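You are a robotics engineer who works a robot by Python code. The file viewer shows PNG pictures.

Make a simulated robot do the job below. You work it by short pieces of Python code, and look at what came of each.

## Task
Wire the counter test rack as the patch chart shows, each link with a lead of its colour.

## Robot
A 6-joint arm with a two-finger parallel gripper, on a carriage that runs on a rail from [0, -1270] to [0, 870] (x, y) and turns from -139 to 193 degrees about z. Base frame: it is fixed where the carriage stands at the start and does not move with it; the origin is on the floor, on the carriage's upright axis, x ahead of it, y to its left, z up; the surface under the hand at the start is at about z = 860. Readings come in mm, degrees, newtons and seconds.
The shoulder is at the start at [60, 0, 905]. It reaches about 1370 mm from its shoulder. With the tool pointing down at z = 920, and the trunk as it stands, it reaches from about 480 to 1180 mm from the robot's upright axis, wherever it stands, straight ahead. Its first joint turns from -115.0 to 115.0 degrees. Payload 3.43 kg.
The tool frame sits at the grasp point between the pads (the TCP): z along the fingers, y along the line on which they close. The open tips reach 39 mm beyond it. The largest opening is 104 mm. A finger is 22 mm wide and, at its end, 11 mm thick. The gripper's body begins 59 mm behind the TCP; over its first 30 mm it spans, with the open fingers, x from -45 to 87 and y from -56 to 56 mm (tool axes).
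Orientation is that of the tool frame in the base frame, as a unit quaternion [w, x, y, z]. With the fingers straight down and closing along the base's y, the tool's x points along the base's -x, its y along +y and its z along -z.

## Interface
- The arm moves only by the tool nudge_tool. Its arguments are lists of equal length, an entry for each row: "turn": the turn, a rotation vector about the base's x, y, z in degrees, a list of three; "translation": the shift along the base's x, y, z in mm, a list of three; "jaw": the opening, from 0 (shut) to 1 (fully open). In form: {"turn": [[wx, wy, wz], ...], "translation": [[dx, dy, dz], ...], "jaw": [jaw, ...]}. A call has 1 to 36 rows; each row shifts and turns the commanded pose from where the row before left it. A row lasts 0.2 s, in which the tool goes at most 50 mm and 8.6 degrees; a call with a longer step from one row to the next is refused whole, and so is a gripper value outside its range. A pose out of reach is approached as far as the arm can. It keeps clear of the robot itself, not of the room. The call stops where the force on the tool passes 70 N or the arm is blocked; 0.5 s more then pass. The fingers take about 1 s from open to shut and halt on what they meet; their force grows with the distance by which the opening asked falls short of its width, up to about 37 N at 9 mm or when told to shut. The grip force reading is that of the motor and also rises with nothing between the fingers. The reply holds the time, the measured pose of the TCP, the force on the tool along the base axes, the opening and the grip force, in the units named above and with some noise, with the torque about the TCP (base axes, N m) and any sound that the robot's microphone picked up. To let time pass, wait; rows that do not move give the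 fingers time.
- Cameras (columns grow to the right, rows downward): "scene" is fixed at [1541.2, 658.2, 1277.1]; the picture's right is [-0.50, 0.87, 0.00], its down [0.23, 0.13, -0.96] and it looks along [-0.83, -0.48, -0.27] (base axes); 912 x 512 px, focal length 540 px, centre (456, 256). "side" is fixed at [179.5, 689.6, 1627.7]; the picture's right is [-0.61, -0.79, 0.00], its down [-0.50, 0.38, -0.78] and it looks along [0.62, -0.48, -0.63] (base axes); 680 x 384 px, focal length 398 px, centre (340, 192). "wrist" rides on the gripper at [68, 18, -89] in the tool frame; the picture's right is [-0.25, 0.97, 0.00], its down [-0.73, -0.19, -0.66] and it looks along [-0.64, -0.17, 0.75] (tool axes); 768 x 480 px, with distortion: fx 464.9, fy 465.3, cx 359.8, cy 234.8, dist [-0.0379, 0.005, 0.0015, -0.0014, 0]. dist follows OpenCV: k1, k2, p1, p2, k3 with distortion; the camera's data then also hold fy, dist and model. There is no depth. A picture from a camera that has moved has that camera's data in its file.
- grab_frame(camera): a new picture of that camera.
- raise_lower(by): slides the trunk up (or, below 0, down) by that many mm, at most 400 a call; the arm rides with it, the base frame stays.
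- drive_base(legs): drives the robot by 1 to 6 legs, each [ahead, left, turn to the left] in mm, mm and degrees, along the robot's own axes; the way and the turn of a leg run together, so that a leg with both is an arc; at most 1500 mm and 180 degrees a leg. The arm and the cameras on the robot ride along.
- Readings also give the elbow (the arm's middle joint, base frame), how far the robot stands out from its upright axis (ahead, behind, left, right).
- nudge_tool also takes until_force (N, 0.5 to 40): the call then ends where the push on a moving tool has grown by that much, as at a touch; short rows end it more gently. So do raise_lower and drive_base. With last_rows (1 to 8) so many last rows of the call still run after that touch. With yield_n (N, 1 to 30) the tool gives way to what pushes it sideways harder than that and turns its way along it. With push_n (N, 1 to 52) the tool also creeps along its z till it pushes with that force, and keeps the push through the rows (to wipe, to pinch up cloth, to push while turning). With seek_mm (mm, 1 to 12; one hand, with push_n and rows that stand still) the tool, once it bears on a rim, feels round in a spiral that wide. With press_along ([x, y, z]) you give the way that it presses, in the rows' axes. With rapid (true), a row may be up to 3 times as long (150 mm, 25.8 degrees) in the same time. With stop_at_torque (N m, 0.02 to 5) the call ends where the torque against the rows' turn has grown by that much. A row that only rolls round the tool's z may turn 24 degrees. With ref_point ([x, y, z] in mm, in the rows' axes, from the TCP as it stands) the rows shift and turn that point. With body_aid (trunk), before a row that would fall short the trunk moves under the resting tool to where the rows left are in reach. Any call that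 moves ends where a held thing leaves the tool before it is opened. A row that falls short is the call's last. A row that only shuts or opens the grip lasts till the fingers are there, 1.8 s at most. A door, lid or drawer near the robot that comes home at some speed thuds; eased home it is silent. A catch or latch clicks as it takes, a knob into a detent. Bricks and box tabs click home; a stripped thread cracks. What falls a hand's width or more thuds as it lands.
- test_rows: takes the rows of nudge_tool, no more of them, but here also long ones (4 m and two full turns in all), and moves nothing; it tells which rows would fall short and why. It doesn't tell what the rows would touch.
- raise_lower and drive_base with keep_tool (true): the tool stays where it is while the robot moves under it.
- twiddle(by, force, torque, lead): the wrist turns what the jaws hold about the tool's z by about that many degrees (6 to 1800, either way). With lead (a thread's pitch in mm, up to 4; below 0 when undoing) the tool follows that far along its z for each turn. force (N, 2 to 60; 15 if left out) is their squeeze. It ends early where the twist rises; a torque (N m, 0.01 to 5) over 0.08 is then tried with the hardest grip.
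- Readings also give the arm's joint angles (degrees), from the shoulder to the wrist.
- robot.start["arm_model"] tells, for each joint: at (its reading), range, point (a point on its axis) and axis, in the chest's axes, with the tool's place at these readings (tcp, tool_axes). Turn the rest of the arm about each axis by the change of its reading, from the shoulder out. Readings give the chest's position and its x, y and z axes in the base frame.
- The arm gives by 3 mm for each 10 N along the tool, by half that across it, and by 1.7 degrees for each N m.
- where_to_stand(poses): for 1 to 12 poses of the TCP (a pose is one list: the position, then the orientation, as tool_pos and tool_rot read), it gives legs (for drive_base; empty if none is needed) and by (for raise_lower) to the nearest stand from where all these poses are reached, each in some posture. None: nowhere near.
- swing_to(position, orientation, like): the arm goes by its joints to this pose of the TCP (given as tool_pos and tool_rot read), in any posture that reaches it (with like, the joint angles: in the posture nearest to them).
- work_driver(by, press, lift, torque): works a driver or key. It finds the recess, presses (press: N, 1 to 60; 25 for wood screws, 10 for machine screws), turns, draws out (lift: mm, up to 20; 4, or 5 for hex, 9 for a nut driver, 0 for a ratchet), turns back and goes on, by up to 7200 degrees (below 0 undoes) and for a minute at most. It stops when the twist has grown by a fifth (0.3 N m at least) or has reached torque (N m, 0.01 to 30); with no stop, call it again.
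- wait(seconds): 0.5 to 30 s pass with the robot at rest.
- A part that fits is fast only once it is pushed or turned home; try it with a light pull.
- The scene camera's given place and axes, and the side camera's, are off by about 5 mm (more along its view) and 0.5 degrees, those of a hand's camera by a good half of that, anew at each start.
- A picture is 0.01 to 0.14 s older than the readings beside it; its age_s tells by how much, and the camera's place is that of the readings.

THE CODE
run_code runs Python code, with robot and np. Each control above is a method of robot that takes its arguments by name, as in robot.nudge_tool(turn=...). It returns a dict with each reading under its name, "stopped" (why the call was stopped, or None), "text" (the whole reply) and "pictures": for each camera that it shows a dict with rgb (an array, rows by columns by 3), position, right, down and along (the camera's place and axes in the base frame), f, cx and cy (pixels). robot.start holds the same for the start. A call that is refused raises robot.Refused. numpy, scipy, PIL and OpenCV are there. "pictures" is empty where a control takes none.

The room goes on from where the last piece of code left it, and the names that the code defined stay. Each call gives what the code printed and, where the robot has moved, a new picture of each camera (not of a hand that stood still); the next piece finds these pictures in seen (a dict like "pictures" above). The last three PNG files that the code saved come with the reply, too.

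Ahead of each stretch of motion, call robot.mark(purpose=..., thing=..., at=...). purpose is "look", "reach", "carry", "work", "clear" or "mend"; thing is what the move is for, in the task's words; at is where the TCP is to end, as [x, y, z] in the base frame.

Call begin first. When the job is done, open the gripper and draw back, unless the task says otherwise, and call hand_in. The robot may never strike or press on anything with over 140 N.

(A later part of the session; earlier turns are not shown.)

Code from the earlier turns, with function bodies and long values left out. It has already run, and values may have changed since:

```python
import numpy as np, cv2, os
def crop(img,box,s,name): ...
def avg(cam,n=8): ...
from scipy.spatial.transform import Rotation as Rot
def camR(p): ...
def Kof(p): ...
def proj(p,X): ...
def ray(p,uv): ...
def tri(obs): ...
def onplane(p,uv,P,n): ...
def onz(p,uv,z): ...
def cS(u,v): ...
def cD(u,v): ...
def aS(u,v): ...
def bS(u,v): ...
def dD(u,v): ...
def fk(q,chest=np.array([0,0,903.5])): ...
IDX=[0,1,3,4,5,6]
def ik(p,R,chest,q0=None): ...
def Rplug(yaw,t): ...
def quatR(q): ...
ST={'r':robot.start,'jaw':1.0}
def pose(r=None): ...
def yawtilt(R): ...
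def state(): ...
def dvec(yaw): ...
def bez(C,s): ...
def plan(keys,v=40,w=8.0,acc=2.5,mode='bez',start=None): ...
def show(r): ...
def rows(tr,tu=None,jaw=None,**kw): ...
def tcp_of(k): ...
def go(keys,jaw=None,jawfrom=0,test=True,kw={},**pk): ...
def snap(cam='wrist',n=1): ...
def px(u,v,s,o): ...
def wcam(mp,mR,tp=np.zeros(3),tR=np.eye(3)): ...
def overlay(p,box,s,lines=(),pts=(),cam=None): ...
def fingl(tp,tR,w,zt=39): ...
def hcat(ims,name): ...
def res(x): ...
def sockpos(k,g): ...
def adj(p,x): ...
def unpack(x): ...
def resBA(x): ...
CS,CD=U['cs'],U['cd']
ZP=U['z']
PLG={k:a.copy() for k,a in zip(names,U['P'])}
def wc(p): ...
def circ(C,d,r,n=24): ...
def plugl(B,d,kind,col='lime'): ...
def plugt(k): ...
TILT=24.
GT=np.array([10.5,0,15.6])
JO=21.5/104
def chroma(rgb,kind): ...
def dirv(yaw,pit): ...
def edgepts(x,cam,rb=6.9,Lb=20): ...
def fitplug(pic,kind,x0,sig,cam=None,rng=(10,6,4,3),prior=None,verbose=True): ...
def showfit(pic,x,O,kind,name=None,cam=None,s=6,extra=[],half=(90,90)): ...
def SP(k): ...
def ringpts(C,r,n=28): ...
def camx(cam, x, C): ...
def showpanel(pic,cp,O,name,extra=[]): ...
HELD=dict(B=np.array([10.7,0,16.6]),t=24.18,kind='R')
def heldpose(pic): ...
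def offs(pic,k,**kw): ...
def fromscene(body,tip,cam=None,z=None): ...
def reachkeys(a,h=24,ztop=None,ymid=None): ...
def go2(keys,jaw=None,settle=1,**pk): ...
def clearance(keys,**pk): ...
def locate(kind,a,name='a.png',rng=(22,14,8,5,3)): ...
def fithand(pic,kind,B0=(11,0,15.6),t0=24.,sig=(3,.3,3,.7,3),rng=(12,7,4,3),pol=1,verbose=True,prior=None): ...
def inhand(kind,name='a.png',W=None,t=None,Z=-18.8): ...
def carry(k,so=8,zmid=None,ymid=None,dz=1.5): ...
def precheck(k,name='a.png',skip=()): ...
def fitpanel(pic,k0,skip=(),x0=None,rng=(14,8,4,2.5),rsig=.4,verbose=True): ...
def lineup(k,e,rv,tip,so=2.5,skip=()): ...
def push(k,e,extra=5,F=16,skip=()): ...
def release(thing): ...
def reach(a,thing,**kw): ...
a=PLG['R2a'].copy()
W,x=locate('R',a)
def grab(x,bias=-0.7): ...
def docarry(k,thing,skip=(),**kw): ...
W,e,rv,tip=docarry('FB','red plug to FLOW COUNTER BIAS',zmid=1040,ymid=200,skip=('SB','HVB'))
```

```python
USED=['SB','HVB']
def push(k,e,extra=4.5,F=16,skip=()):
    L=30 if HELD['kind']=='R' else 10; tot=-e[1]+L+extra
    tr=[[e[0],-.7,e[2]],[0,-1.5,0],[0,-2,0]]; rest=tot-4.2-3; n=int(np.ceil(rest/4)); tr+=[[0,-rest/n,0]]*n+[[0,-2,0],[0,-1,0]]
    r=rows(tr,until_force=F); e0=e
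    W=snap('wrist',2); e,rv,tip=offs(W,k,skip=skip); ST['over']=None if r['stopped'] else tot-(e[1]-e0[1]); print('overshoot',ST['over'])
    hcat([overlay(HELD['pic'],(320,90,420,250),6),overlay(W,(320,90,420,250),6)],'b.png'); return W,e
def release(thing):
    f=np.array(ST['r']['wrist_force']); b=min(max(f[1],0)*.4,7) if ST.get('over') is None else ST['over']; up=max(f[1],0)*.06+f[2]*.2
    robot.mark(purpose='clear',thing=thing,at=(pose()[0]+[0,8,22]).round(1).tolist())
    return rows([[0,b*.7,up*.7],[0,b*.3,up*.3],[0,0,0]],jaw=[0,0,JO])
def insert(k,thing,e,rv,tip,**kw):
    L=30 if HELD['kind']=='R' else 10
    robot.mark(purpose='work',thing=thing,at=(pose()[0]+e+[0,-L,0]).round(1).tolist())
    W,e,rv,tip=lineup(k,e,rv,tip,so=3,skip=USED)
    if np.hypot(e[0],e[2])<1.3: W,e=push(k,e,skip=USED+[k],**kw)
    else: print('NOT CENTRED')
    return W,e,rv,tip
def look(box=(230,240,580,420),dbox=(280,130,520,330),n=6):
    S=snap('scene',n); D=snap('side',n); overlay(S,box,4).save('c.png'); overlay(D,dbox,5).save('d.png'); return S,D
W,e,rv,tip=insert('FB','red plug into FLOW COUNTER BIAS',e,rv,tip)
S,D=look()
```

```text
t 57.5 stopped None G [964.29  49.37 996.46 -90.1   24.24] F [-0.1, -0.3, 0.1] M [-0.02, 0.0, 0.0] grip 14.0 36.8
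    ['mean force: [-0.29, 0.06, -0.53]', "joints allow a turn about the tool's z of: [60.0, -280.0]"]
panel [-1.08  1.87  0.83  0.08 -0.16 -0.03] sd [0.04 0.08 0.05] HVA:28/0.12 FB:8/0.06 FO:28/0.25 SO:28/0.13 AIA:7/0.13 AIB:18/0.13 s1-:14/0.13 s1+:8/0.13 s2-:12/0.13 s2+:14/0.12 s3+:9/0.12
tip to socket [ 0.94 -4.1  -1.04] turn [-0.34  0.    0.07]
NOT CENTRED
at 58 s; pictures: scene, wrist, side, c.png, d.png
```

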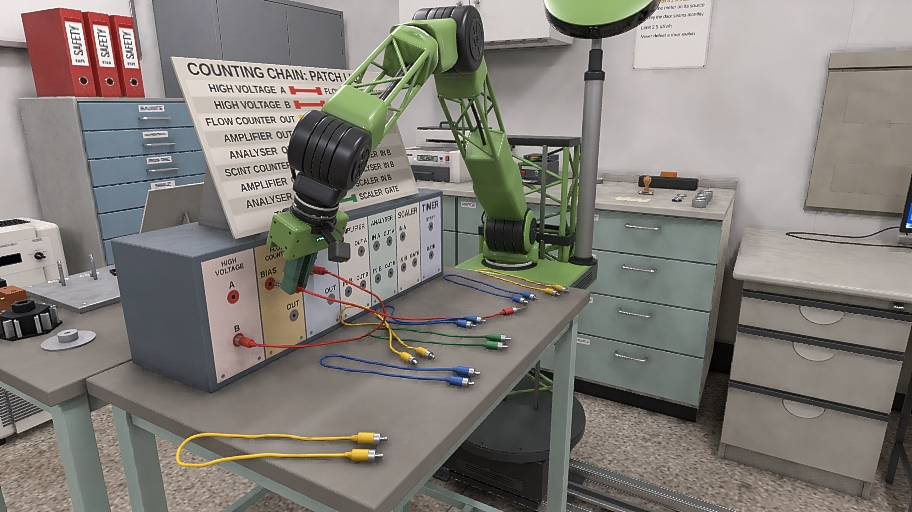

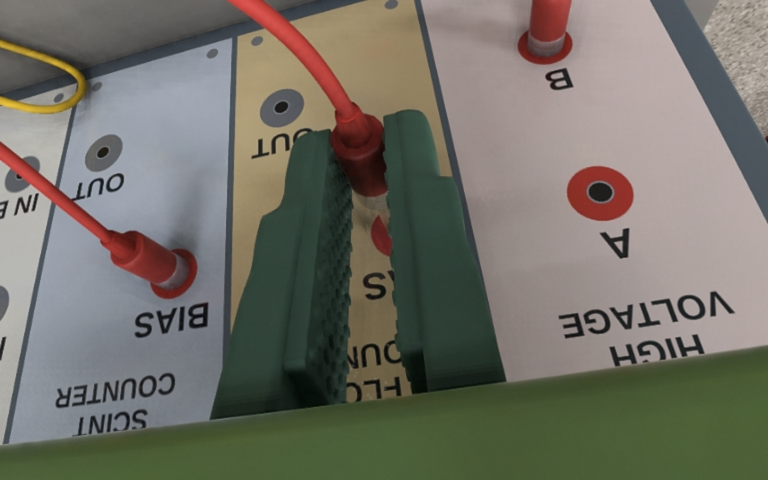

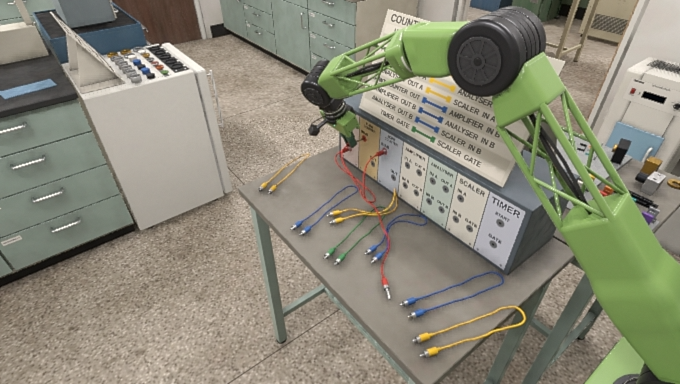

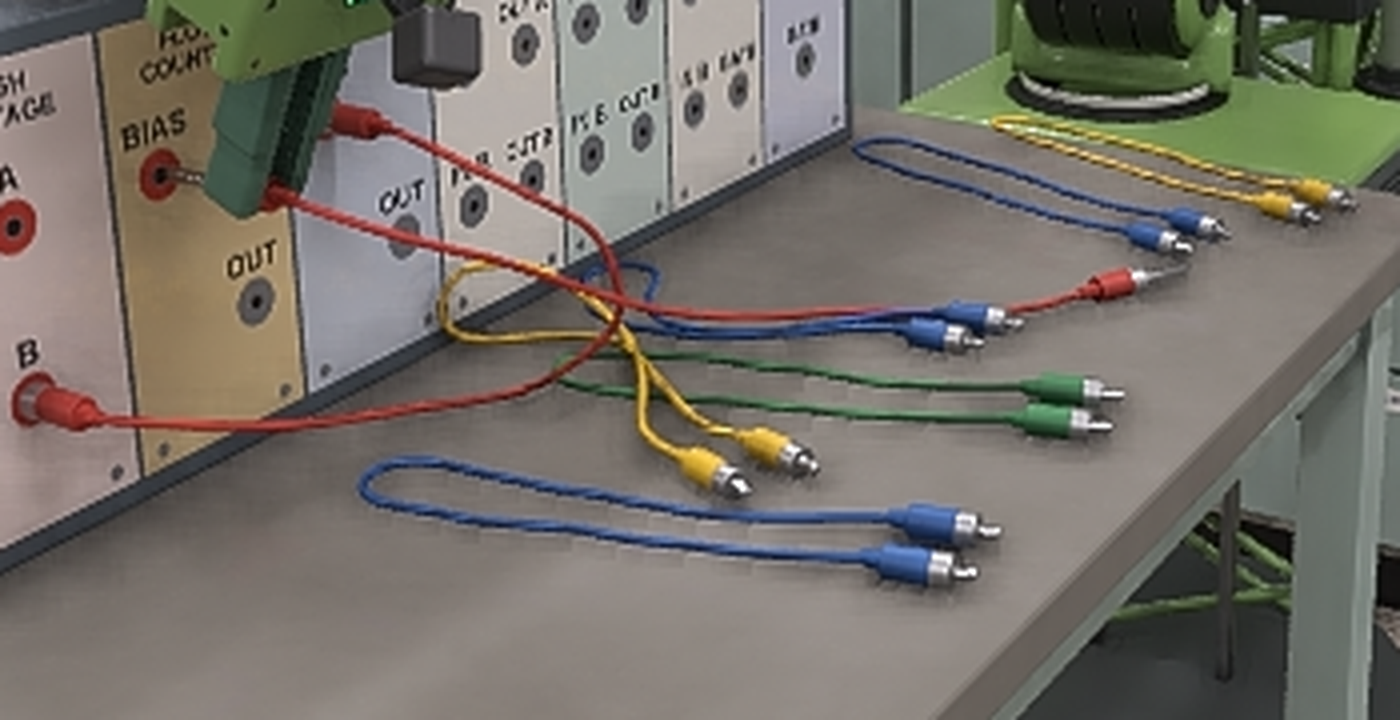

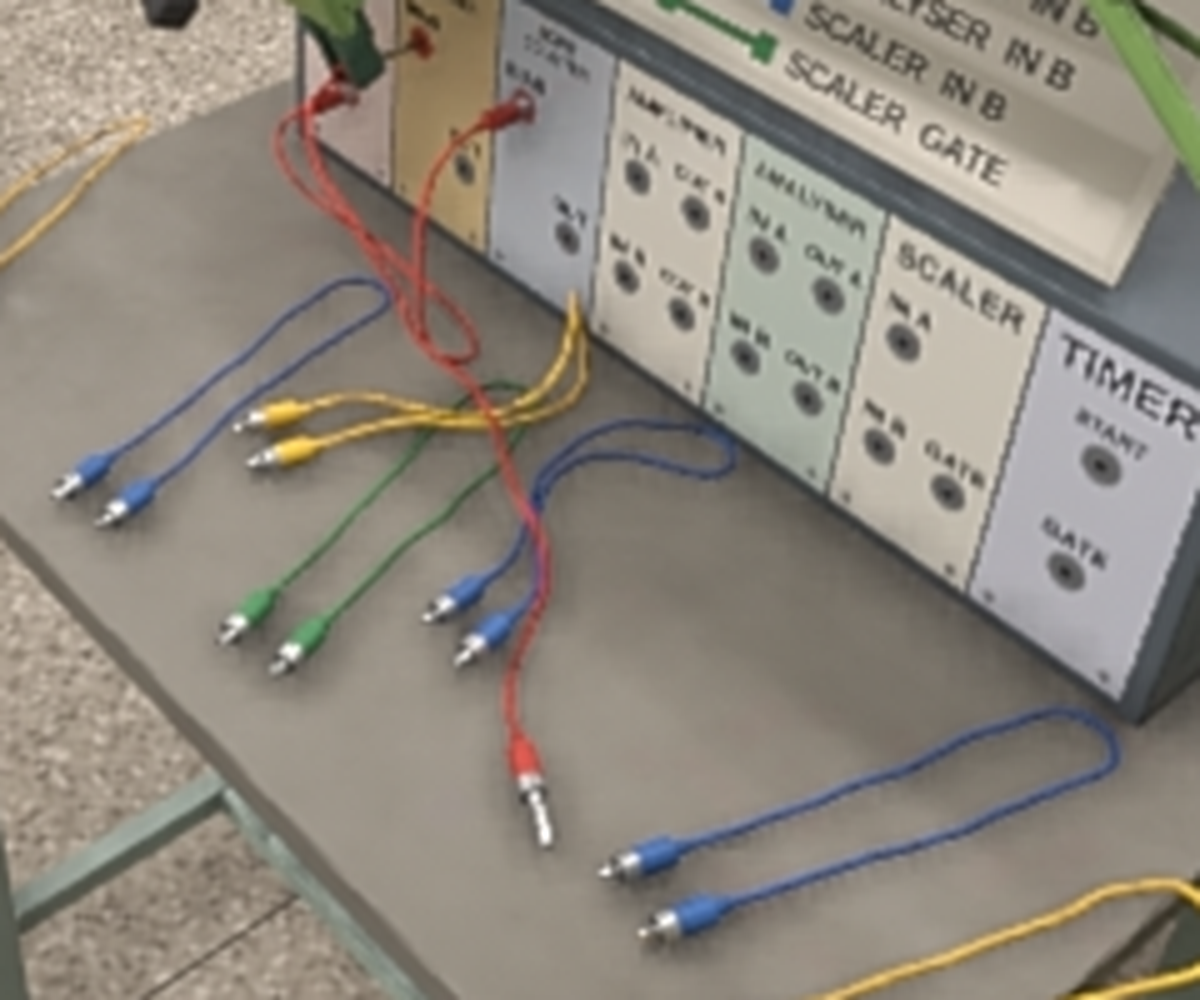

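```python
def lineup(k,e,rv,tip,so=2.5,skip=(),gain=.8):
    D=e*[gain,1,gain]+[0,so,0]; rv=rv*(np.abs(rv)>.5)
    r=rows(np.outer([.5,.5,0,0],D),np.outer([.5,.5,0,0],rv),ref_point=(tip-pose()[0]).tolist()) if np.any(rv) else rows(np.outer([.5,.5,0,0],D))
    W=snap('wrist',2); e2,rv,tip=offs(W,k,skip=skip); print('   asked',D,'got',e-e2); return W,e2,rv,tip
W,e,rv,tip=lineup('FB',e,rv,tip,so=2,skip=USED)
if np.hypot(e[0],e[2])<1.0: W,e=push('FB',e*[.7,1,.7],skip=USED+['FB'])
S,D=look()
```

```text
t 58.6 stopped None G [965.59  47.17 996.76 -90.1   24.24] F [-0.2, -0.6, -0.7] M [0.03, -0.01, -0.01] grip 14.0 36.8
    ['mean force: [0.07, 0.2, -0.26]', "joints allow a turn about the tool's z of: [60.0, -280.0]"]
panel [-0.91  1.39  2.49  0.13 -0.18 -0.03] sd [0.04 0.1  0.05] HVA:28/0.13 FB:10/0.20 FO:28/0.12 SO:28/0.12 AIB:13/0.24 s1-:14/0.13 s1+:7/0.12 s2-:11/0.13 s2+:14/0.12 s3+:10/0.13
tip to socket [-0.19 -2.37  0.32] turn [-0.29 -0.    0.07]
   asked [ 0.75 -2.1  -0.83] got [ 1.13 -1.73 -1.36]
t 61.4 stopped stopped in row 12: the force on the tool changed by as much as was asked; the commanded pose now lies on the row's line, as far along as the tool got G [965.91  20.04 996.76 -90.08  24.32] F [1.2, -2.5, 0.3] M [-0.02, -0.05, 0.02] grip 14.0 37.1
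    ["joints allow a turn about the tool's z of: [60.0, -280.0]", "stopped in row 12: the force on the tool changed by as much as was asked; the commanded pose now lies on the row's line, as far along as the tool got"]
panel [-0.47  0.93  2.22  0.11 -0.16 -0.03] sd [0.06 0.1  0.05] HVA:28/0.11 FO:28/0.13 SO:28/0.12 s2-:12/0.12 s2+:14/0.18
tip to socket [-0.09 24.3  -0.03] turn [-0.24  0.    0.05]
overshoot None
at 62 s; pictures: scene, wrist, side, b.png, c.png, d.png
```

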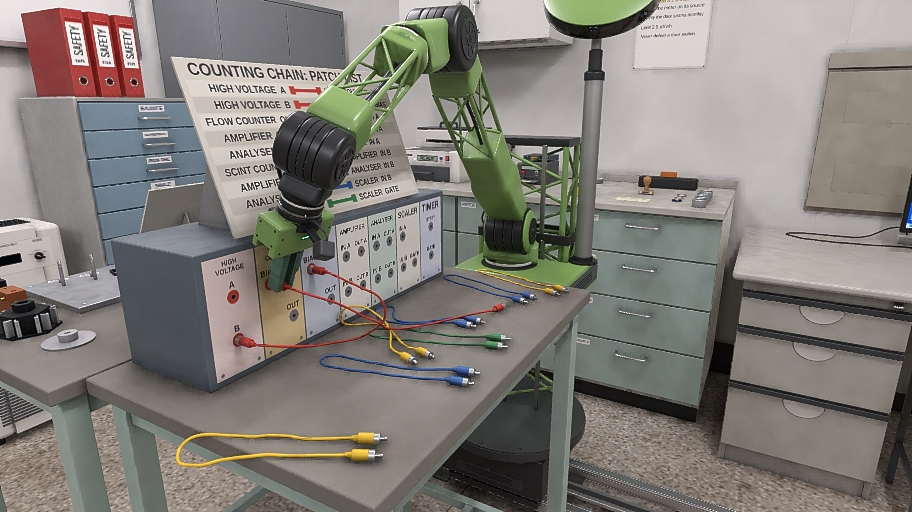

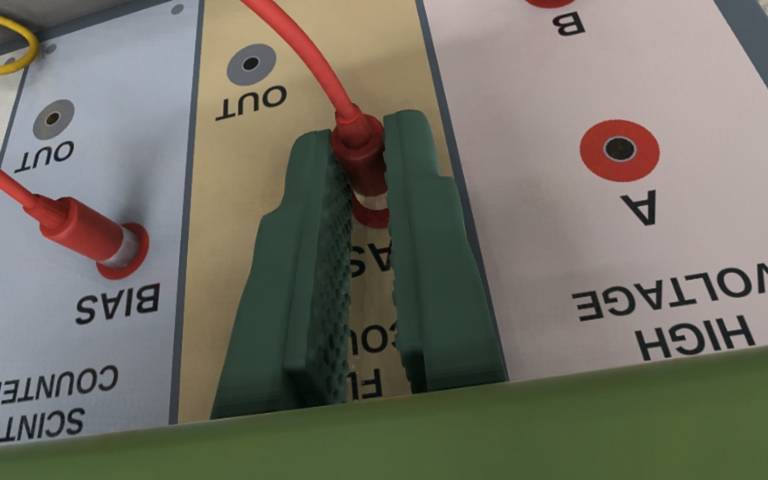

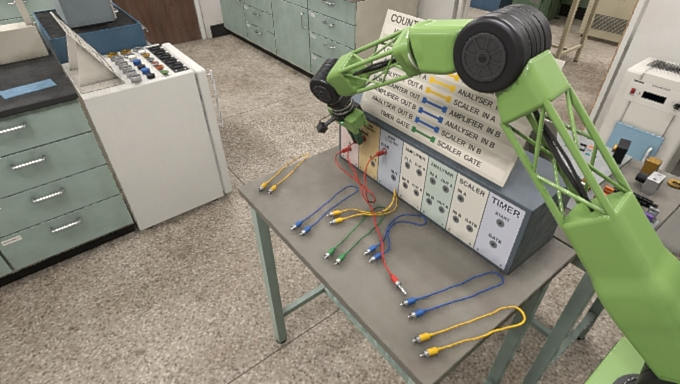

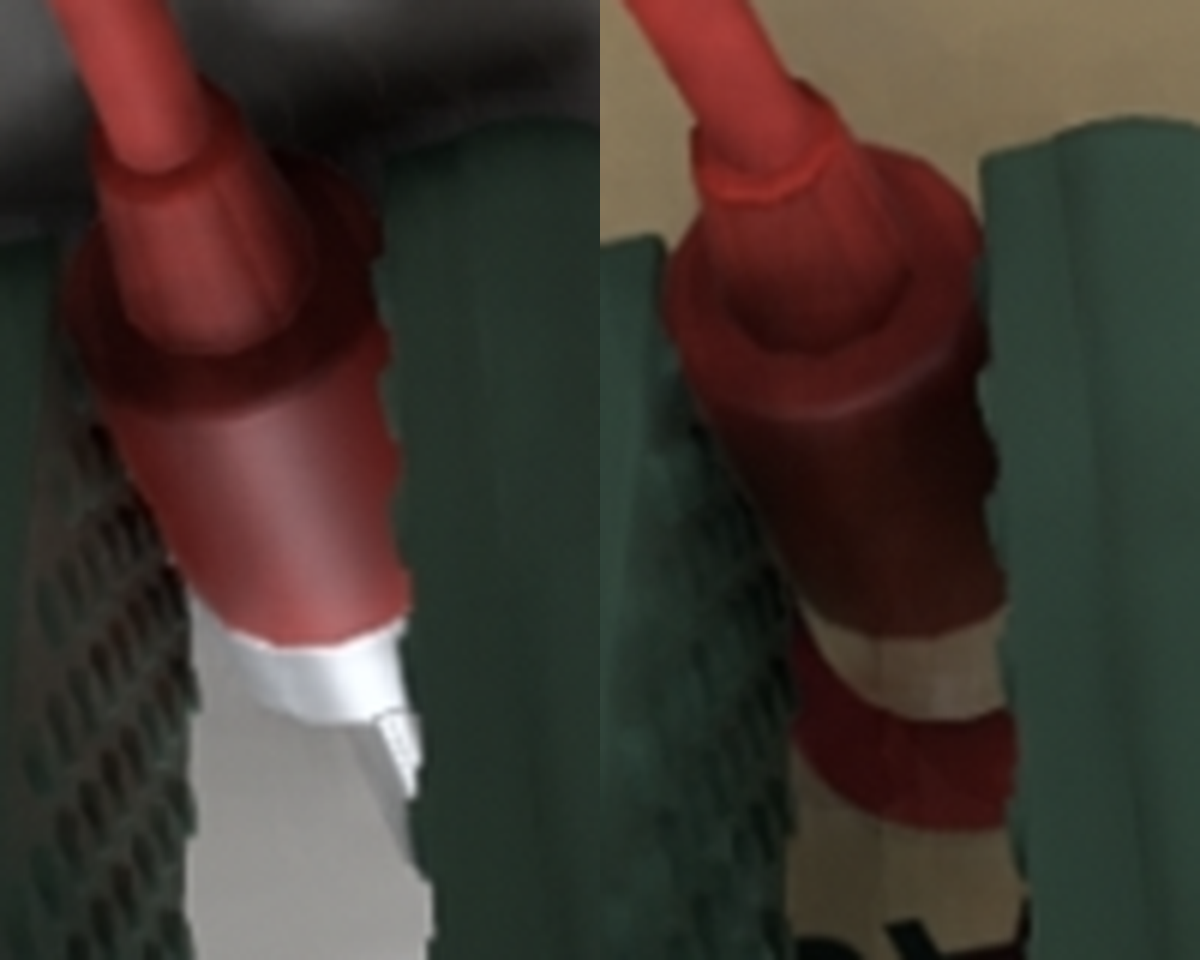

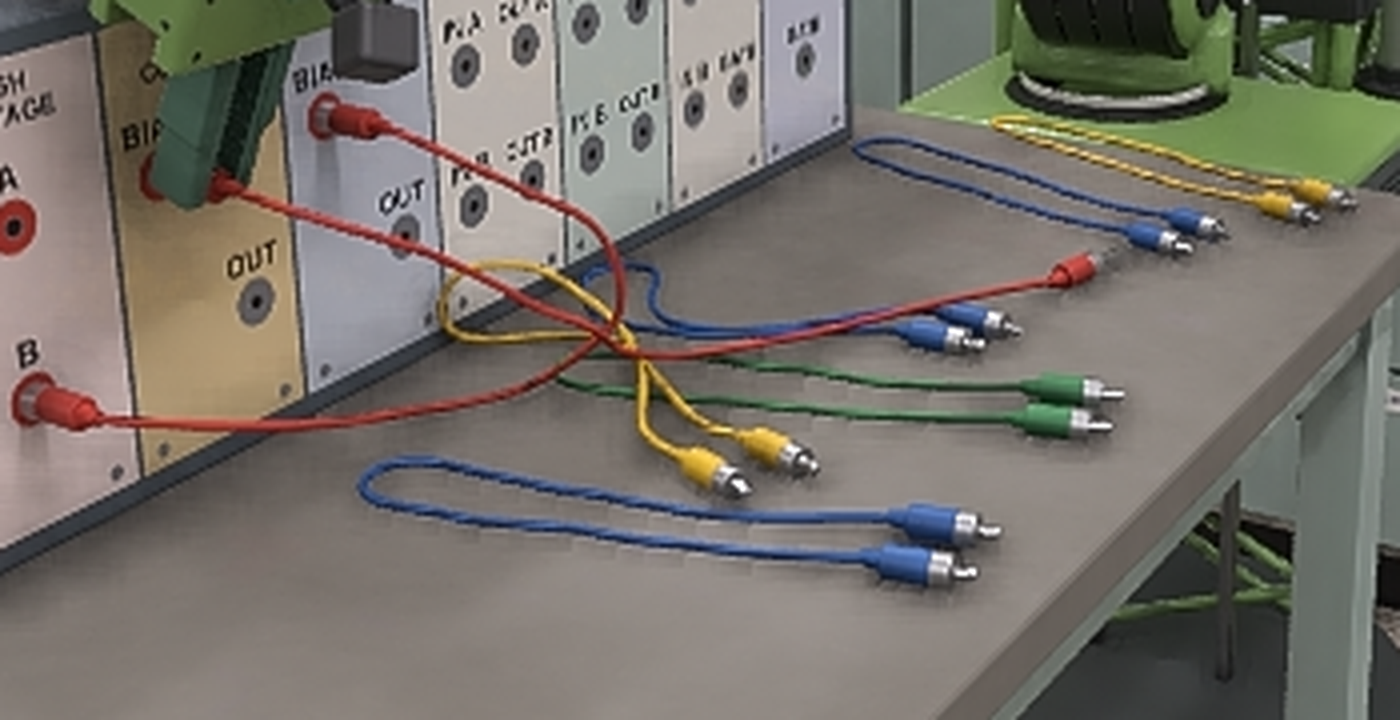

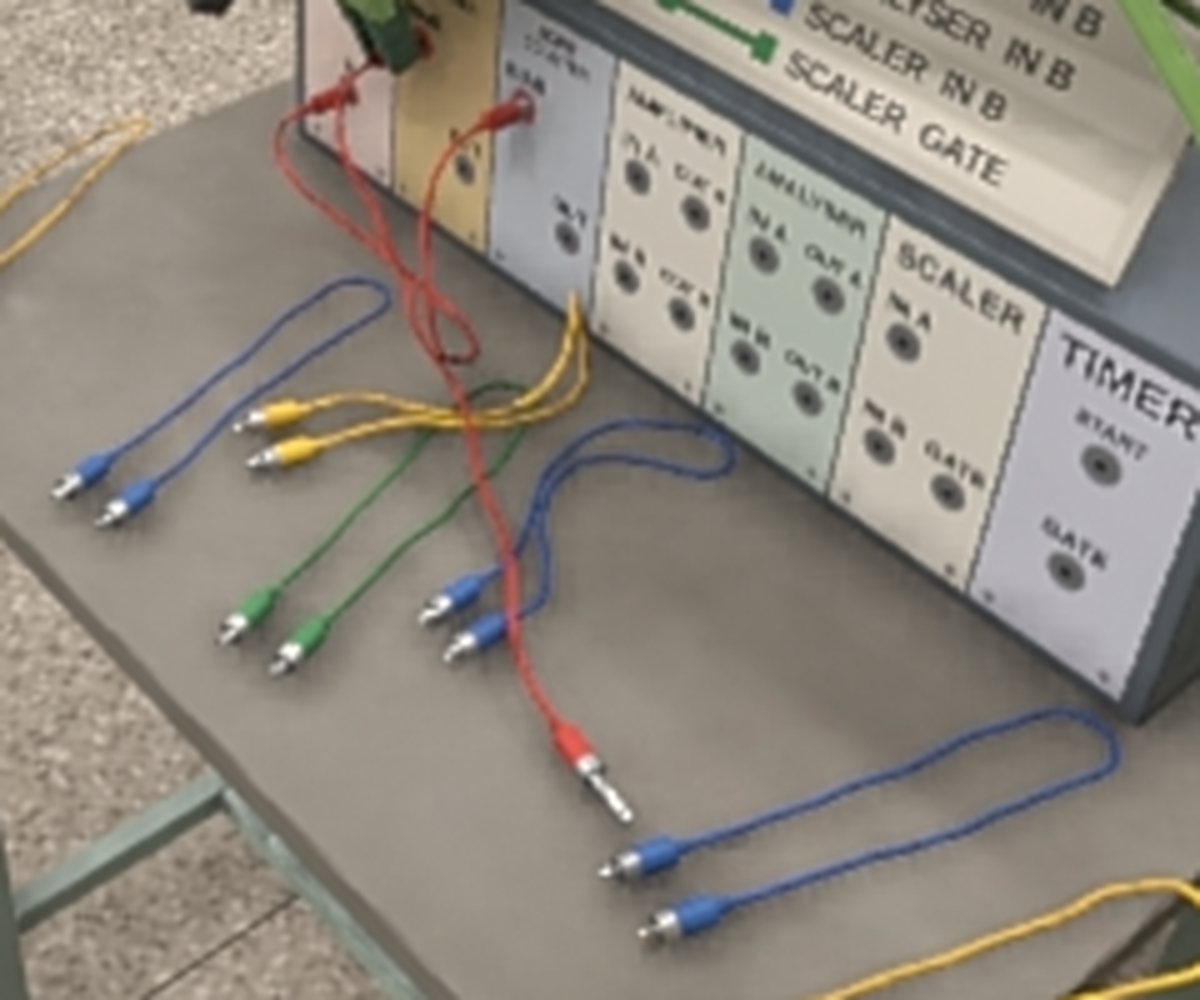

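```python
def pushon(k,e,extra=6,F=30):
    L=30 if HELD['kind']=='R' else 10; tot=L-e[1]+extra; n=int(np.ceil(tot/2.5))
    r=rows([[0,-tot/n,0]]*n,until_force=F); e0=e
    W=snap('wrist',2); e,rv,tip=offs(W,k,skip=USED+[k]); ST['over']=None if r['stopped'] else tot-(e[1]-e0[1]); print('overshoot',ST['over'])
    hcat([overlay(HELD['pic'],(320,90,420,250),6),overlay(W,(320,90,420,250),6)],'b.png'); return W,e
W,e=pushon('FB',e)
S,D=look()
```

```text
t 63.5 stopped None G [965.33  16.9  997.19 -90.3   23.85] F [-2.5, 12.7, -4.8] M [0.28, 0.08, -0.07] grip 14.0 36.2
    ["joints allow a turn about the tool's z of: [60.0, -280.0]"]
panel [-1.26  1.46  2.29 -0.05 -0.04 -0.2 ] sd [0.06 0.1  0.05] HVA:28/0.13 FO:28/0.13 SO:28/0.12 s2-:11/0.11 s2+:8/0.15
tip to socket [-0.06 27.96  0.09] turn [-0.86  0.    0.11]
overshoot 8.038185605337375
at 64 s; pictures: scene, wrist, side, b.png, c.png, d.png
```

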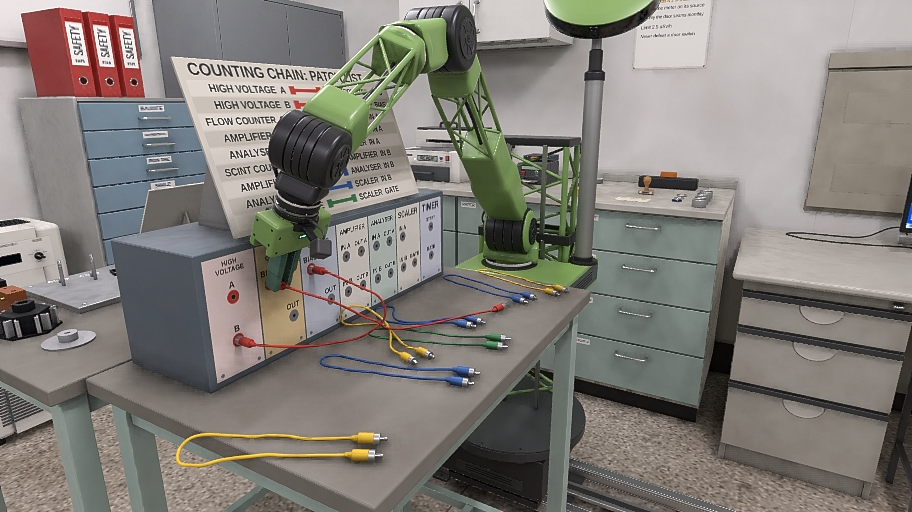

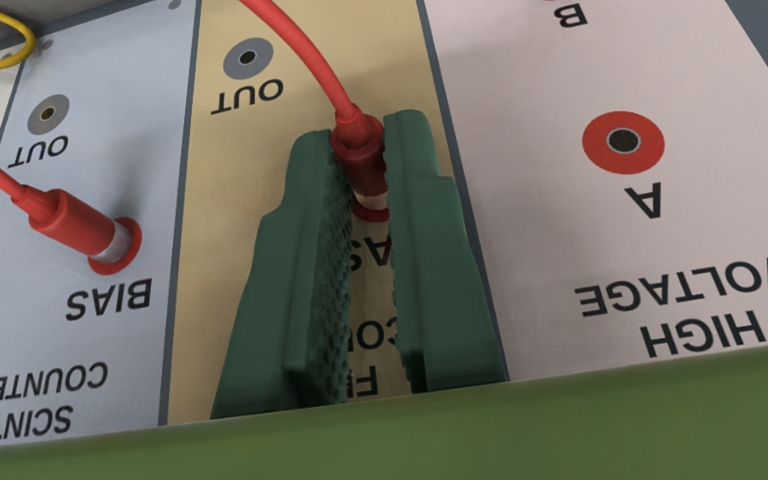

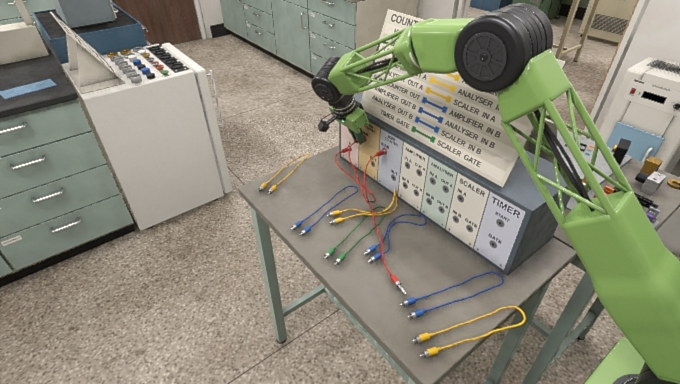

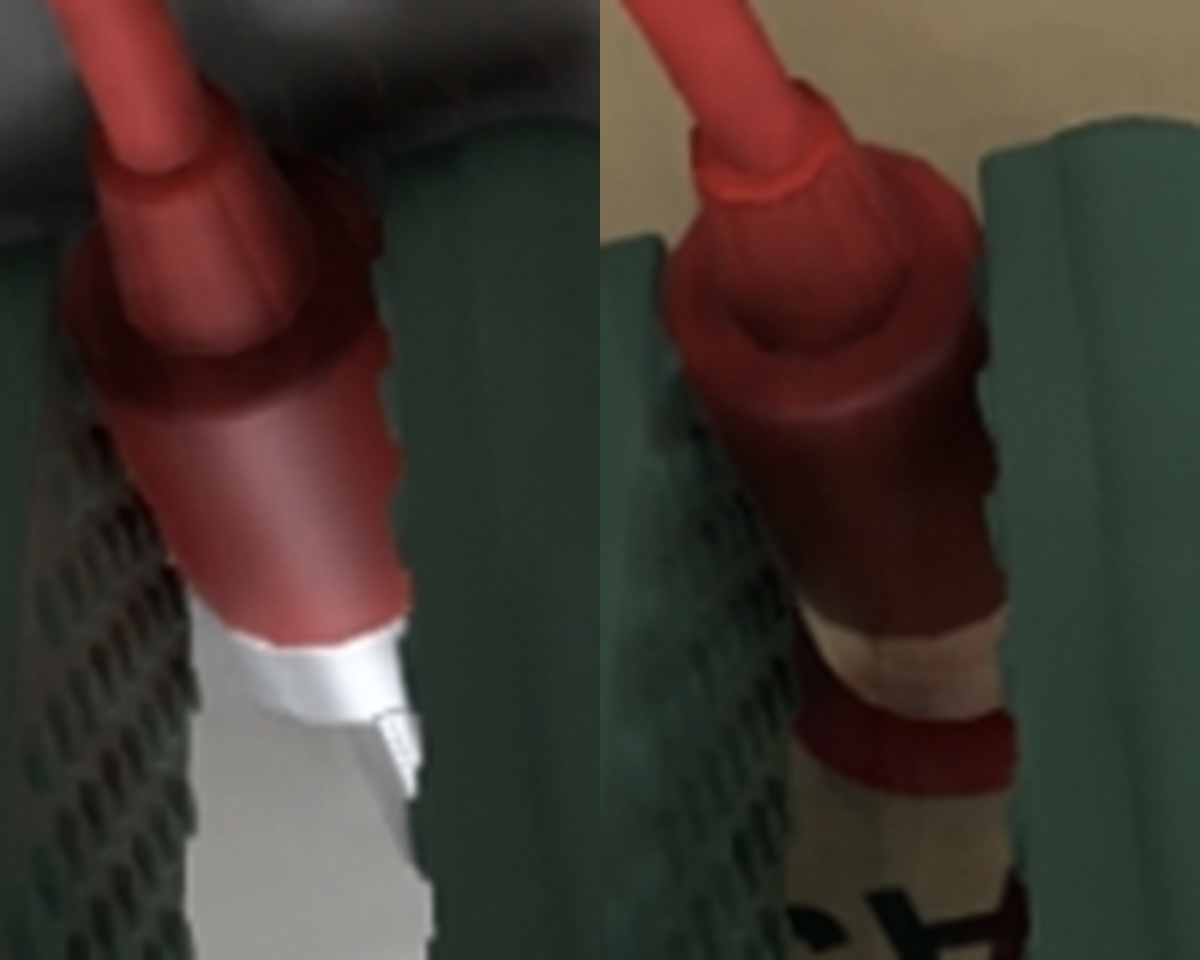

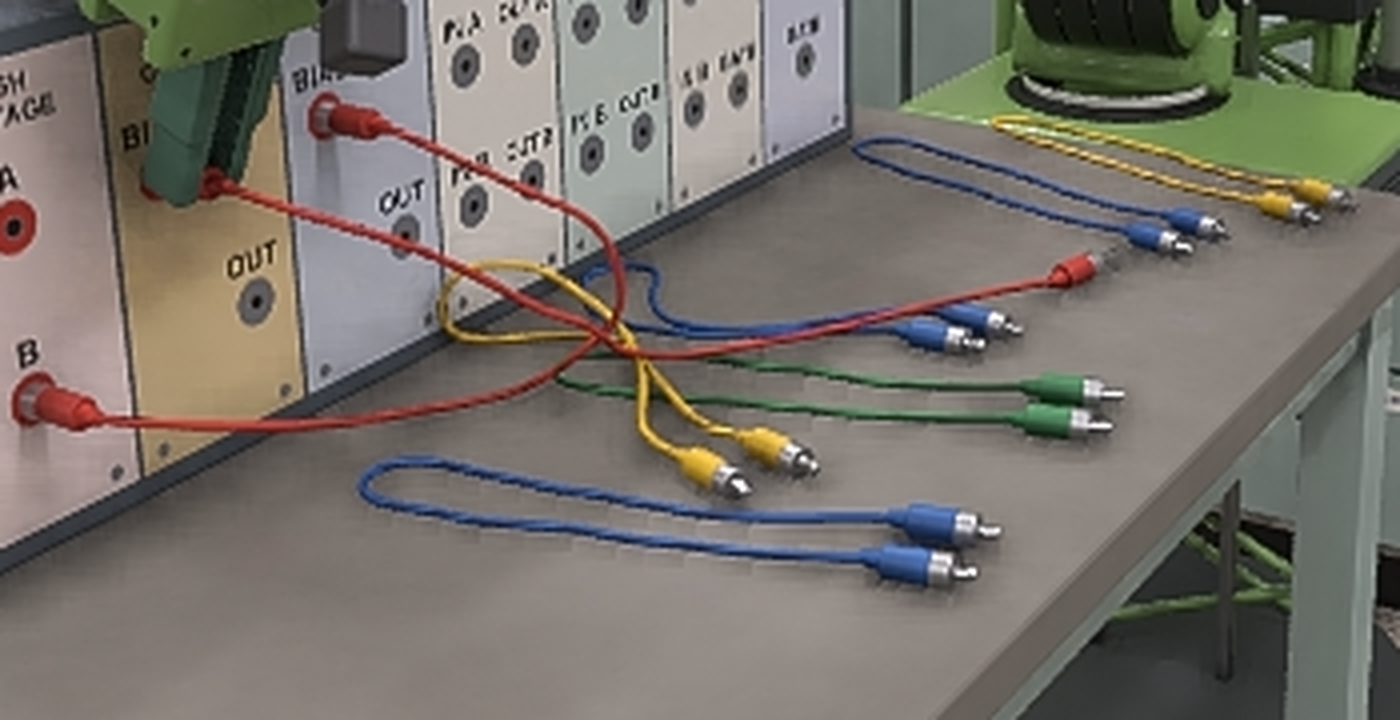

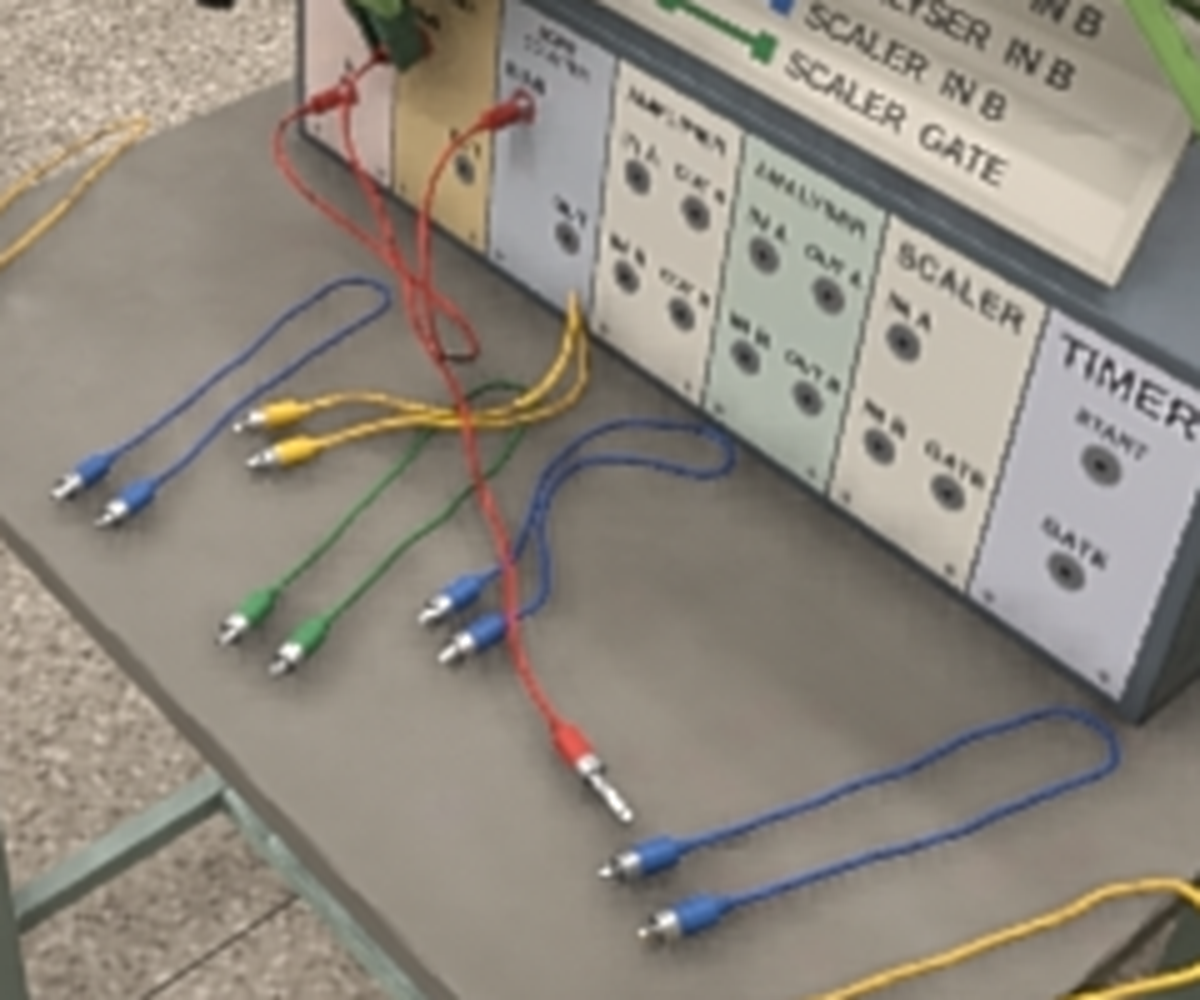

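```python
e0=e; ov=ST['over']
r=rows([[-.2,-1.7,-.4]]*3,until_force=20)
W=snap('wrist',2); e,rv,tip=offs(W,'FB',skip=USED+['FB']); ST['over']=None if r['stopped'] else ov+5.1-(e[1]-e0[1]); print(ST['over'])
hcat([overlay(HELD['pic'],(320,90,420,250),6),overlay(W,(320,90,420,250),6)],'b.png')
```

```text
t 64.7 stopped None G [966.73  14.2  996.89 -90.3   23.85] F [-1.8, 20.8, 1.4] M [0.34, 0.01, 0.03] grip 14.0 36.9
    ["joints allow a turn about the tool's z of: [60.0, -280.0]", 'heard: snap']
panel [ 0.22  1.11  2.2  -0.   -0.02 -0.24] sd [0.06 0.1  0.05] HVA:28/0.13 FO:28/0.12 SO:28/0.13 s2-:12/0.09
tip to socket [ 0.02 30.31  0.31] turn [-0.82  0.    0.07]
10.794391897018313
at 65 s; pictures: scene, wrist, side, b.png
```

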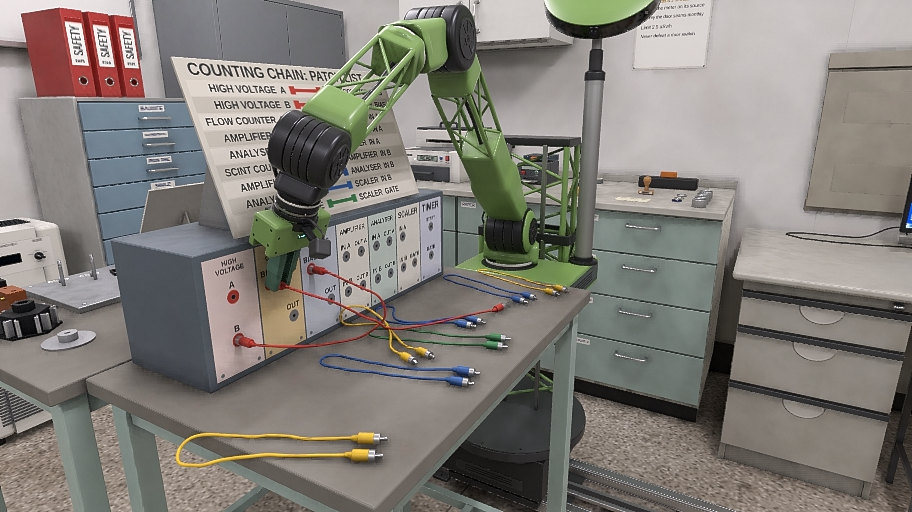

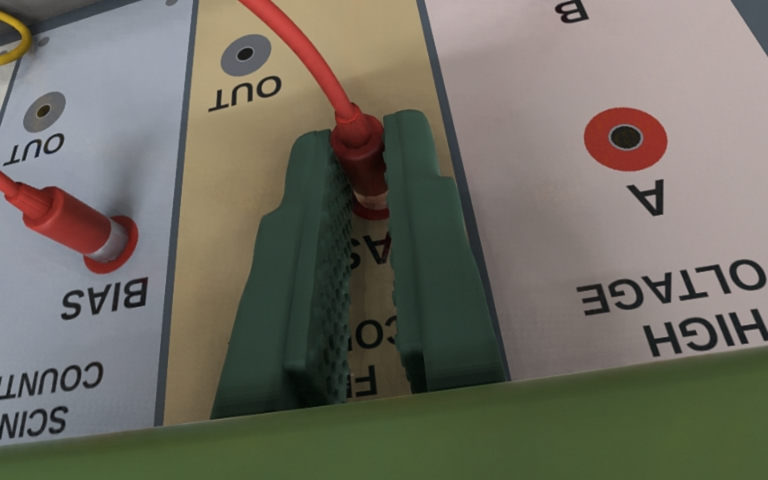

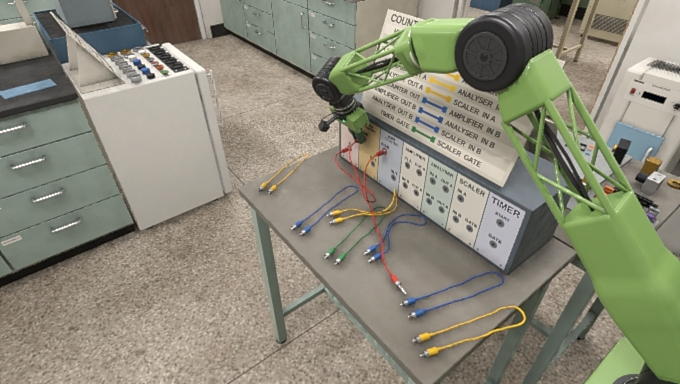

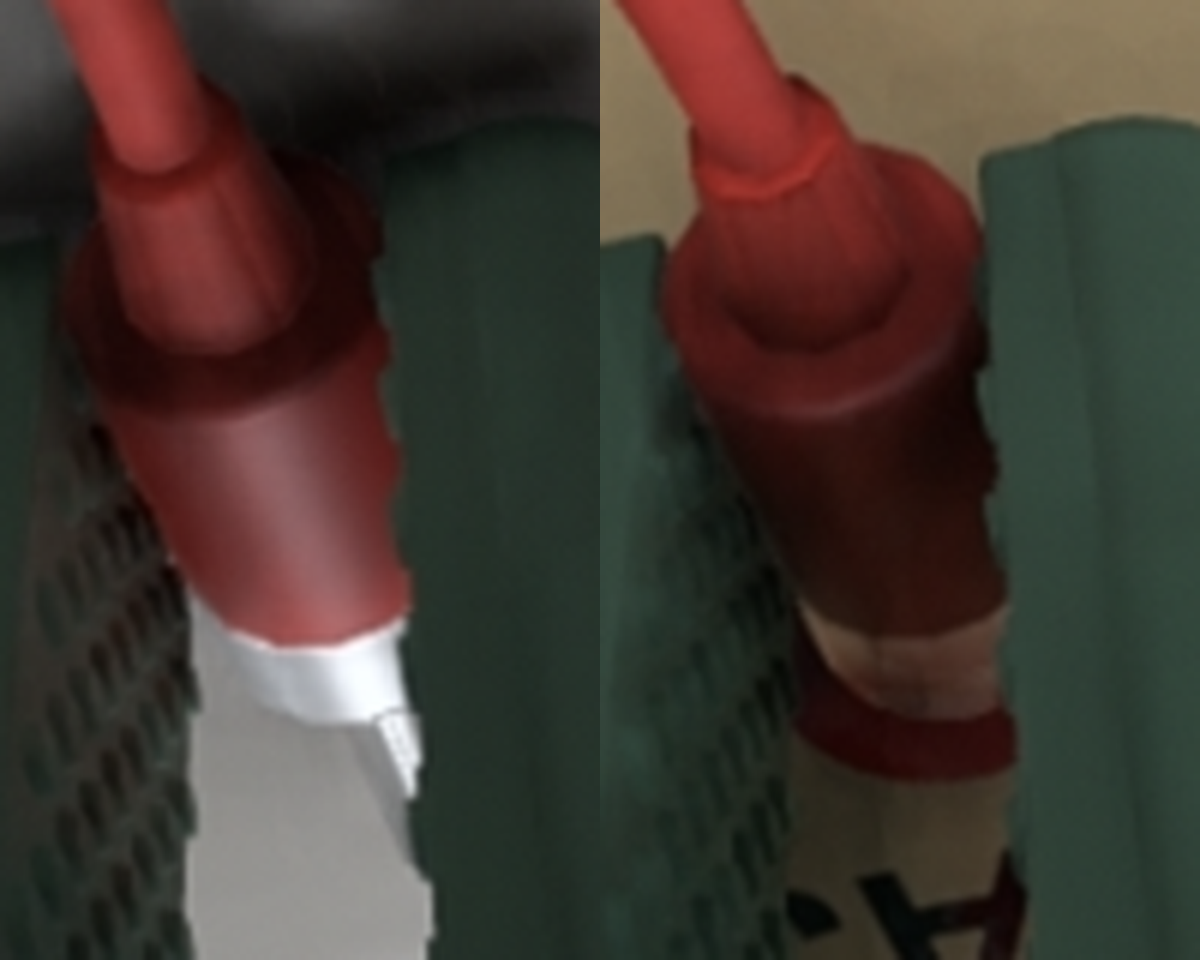

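```python
USED.append('FB'); ST['over']=9.0
def cc(u,v): return px(u,v,4,(230,240))
def dd(u,v): return px(u,v,5,(280,130))
a1=fromscene(cc(1076,270),cc(1135,248)); a2=fromscene(dd(571,745),dd(630,819),CD); print(a1,a2)
def jointpath(keys,every=3,**pk):
    tr,tu,PP,RR=plan(keys,**pk); q=np.array(ST['r']['joint angles']); ch=np.array(ST['r']['chest position'])
    for i,(p,R) in enumerate(zip(PP,RR)):
        q,er=ik(p,R.as_matrix(),ch,q); M=R.as_matrix()
        if i%every==0 or i==len(PP)-1: print(i,(p+M@GT).round(0),np.round(yawtilt(M)[0]),q[IDX].round(0),round(er,1),'wrist',(p-214*M[:,2]).round(0))
a=a2.copy(); a[:2]=(a1[:2]+a2[:2])/2
jointpath(reachkeys(a,ztop=1030))
```

```text
[589.28 209.24 163.22] [594.41 210.34 169.84]
0 [967.  14. 997.] -90.0 [ -6.  41.  78. -26.  66. 108.] 0.0 wrist [ 968.   97. 1211.]
3 [ 956.   49. 1030.] -78.0 [ -8.  38.  80. -27.  64.  99.] 0.0 wrist [ 940.  130. 1244.]
6 [ 929.   83. 1038.] -55.0 [-10.  33.  88. -28.  52.  82.] 0.0 wrist [ 882.  152. 1252.]
9 [ 899.  109. 1039.] -31.0 [-11.  30.  96. -25.  39.  60.] 0.0 wrist [ 828.  152. 1253.]
12 [ 867.  130. 1036.] -8.0 [-11.  26. 102. -15.  30.  30.] 0.0 wrist [ 785.  141. 1250.]
15 [ 834.  147. 1031.] 16.0 [-10.  24. 107.   6.  25. -11.] 0.0 wrist [ 754.  124. 1245.]
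18 [ 801.  162. 1024.] 40.0 [ -9.  23. 110.  26.  28. -51.] 0.0 wrist [ 737.  109. 1238.]
21 [ 766.  175. 1015.] 63.0 [ -8.  23. 111.  34.  36. -81.] 0.0 wrist [ 729.  100. 1229.]
24 [ 732.  186. 1003.] 87.0 [  -9.   24.  112.   35.   44. -103.] 0.0 wrist [ 727.  103. 1217.]
27 [696. 196. 988.] 110.0 [ -10.   25.  113.   31.   51. -122.] 0.0 wrist [ 725.  117. 1202.]
30 [659. 203. 968.] 134.0 [ -12.   26.  114.   25.   56. -139.] 0.0 wrist [ 718.  143. 1182.]
33 [621. 208. 936.] 158.0 [ -15.   27.  117.   17.   56. -155.] 0.0 wrist [ 699.  176. 1150.]
36 [597. 209. 890.] 170.0 [ -17.   30.  121.   14.   52. -163.] 0.0 wrist [ 679.  194. 1104.]
at 65 s; pictures: none, as the robot has not moved
```

```python
def reach(a,thing,w=8.0,**kw):
    ks=reachkeys(a,**kw); robot.mark(purpose='reach',thing=thing,at=tcp_of([a[0],a[1],ZP,a[2],TILT])); ST['cmd']=ks[-1]
    r=go2(ks,w=w); print('cmd',ks[-1]); return r
a[2]=168
release('red plug in FLOW COUNTER BIAS')
r=reach(a,'second plug of the second red lead',ztop=1030,w=8.4)
print(r['joint angles'])
W,x=locate('R',a)
```

```text
t 66.4 stopped None G [964.99  15.91 996.65 -90.18  24.42] F [0.4, 0.1, 0.6] M [-0.02, 0.01, 0.01] grip 21.3 0.0
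    ["joints allow a turn about the tool's z of: [60.0, -280.0]"]
34 rows; test: would fall short: row 32, 33, 34 (row 32: the arm would meet the robot's body; short by 5.0 mm and 2.0 degrees; the last pose is in reach with the trunk moved by 50.0 mm; with body_aid the robot looks for a place from which the rows are in reach)
cmd [596.73 208.75 889.85 168.    24.  ]
Traceback (most recent call last):
  File "code40", line 8, in <module>
    print(r['joint angles'])
          ~^^^^^^^^^^^^^^^^
TypeError: 'NoneType' object is not subscriptable
at 66 s; pictures: scene, wrist, side
```

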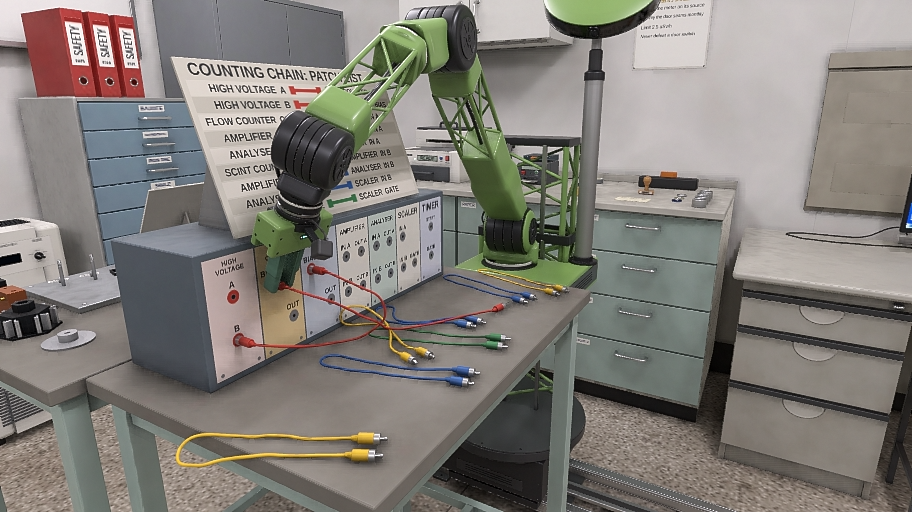

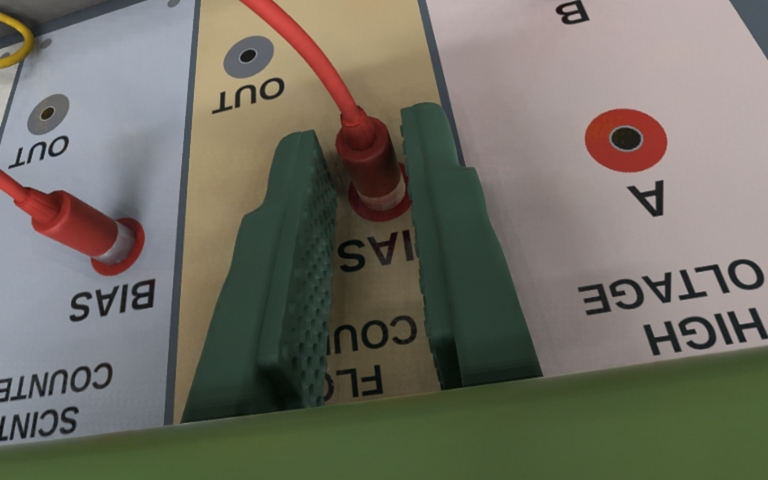

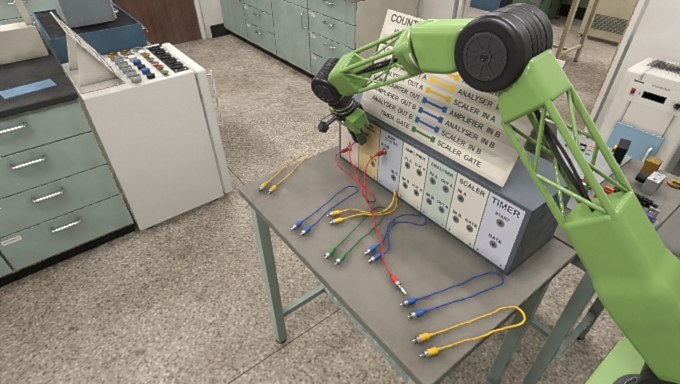

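```python
def qof(R): q=Rot.from_matrix(R).as_quat(); return [q[3],q[0],q[1],q[2]]
def pz(k): return tcp_of(k)+qof(Rplug(k[3],k[4]))
def testk(keys,**pk):
    tr,tu,PP,RR=plan(keys,**pk); return robot.test_rows(turn=tu.tolist(),translation=tr.tolist(),jaw=[ST['jaw']]*len(tr))['text']
for yw,h in[(168,0),(160,0),(150,0),(168,50)]:
    b=a.copy(); b[2]=yw; print(yw,h,testk(reachkeys(b,h=h,ztop=1030),w=8.5))
pk=lambda k:pz([PLG[k][0],PLG[k][1],ZP,PLG[k][2],24]); ins=lambda k:pz([*(SP(k)+[0,28,0]),-90,24])
print(robot.where_to_stand(poses=[pz([a[0],a[1],ZP,168,24]),ins('HVA')])['text'])
for ks_ in (['B2a','B2b'],['B3a','B3b'],['Y3a','Y3b']):
    print(ks_,robot.where_to_stand(poses=[pk(k) for k in ks_])['text'])
print(robot.where_to_stand(poses=[ins(k) for k in['TG','CG','CIB','CIA','NOB']])['text'])
print(robot.where_to_stand(poses=[pk(k) for k in['B3a','B3b','Y3a','Y3b','Y1a','B2a']]+[ins(k) for k in['TG','CIA','FO']])['text'])
```

```text
168 0 would fall short: row 32, 33, 34 (row 32: the arm would meet the robot's body; short by 7.0 mm and 2.0 degrees; the last pose is in reach with the trunk moved by 50.0 mm; with body_aid the robot looks for a place from which the rows are in reach)
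160 0 would fall short: row 33 (row 33: the arm would meet the robot's body; short by 6.0 mm and 0.0 degrees; the last pose is in reach with the trunk moved by 50.0 mm; with body_aid the robot looks for a place from which the rows are in reach)
150 0 every row is in reach
168 50 would fall short: row 32, 33, 34 (row 32: the arm would meet the robot's body; short by 5.0 mm and 2.0 degrees; the last pose is in reach with the trunk moved by 50.0 mm; with body_aid the robot looks for a place from which the rows are in reach)
legs: []
by: 200.0
['B2a', 'B2b'] legs: []
by: 0.0
['B3a', 'B3b'] legs: [[0.1, 73.6, 0.0]]
by: -100.0
['Y3a', 'Y3b'] legs: [[0.2, 148.6, 0.0]]
by: -200.0
legs: []
by: 0.0
legs: None
by: None
at 66 s; pictures: scene, wrist, side
```

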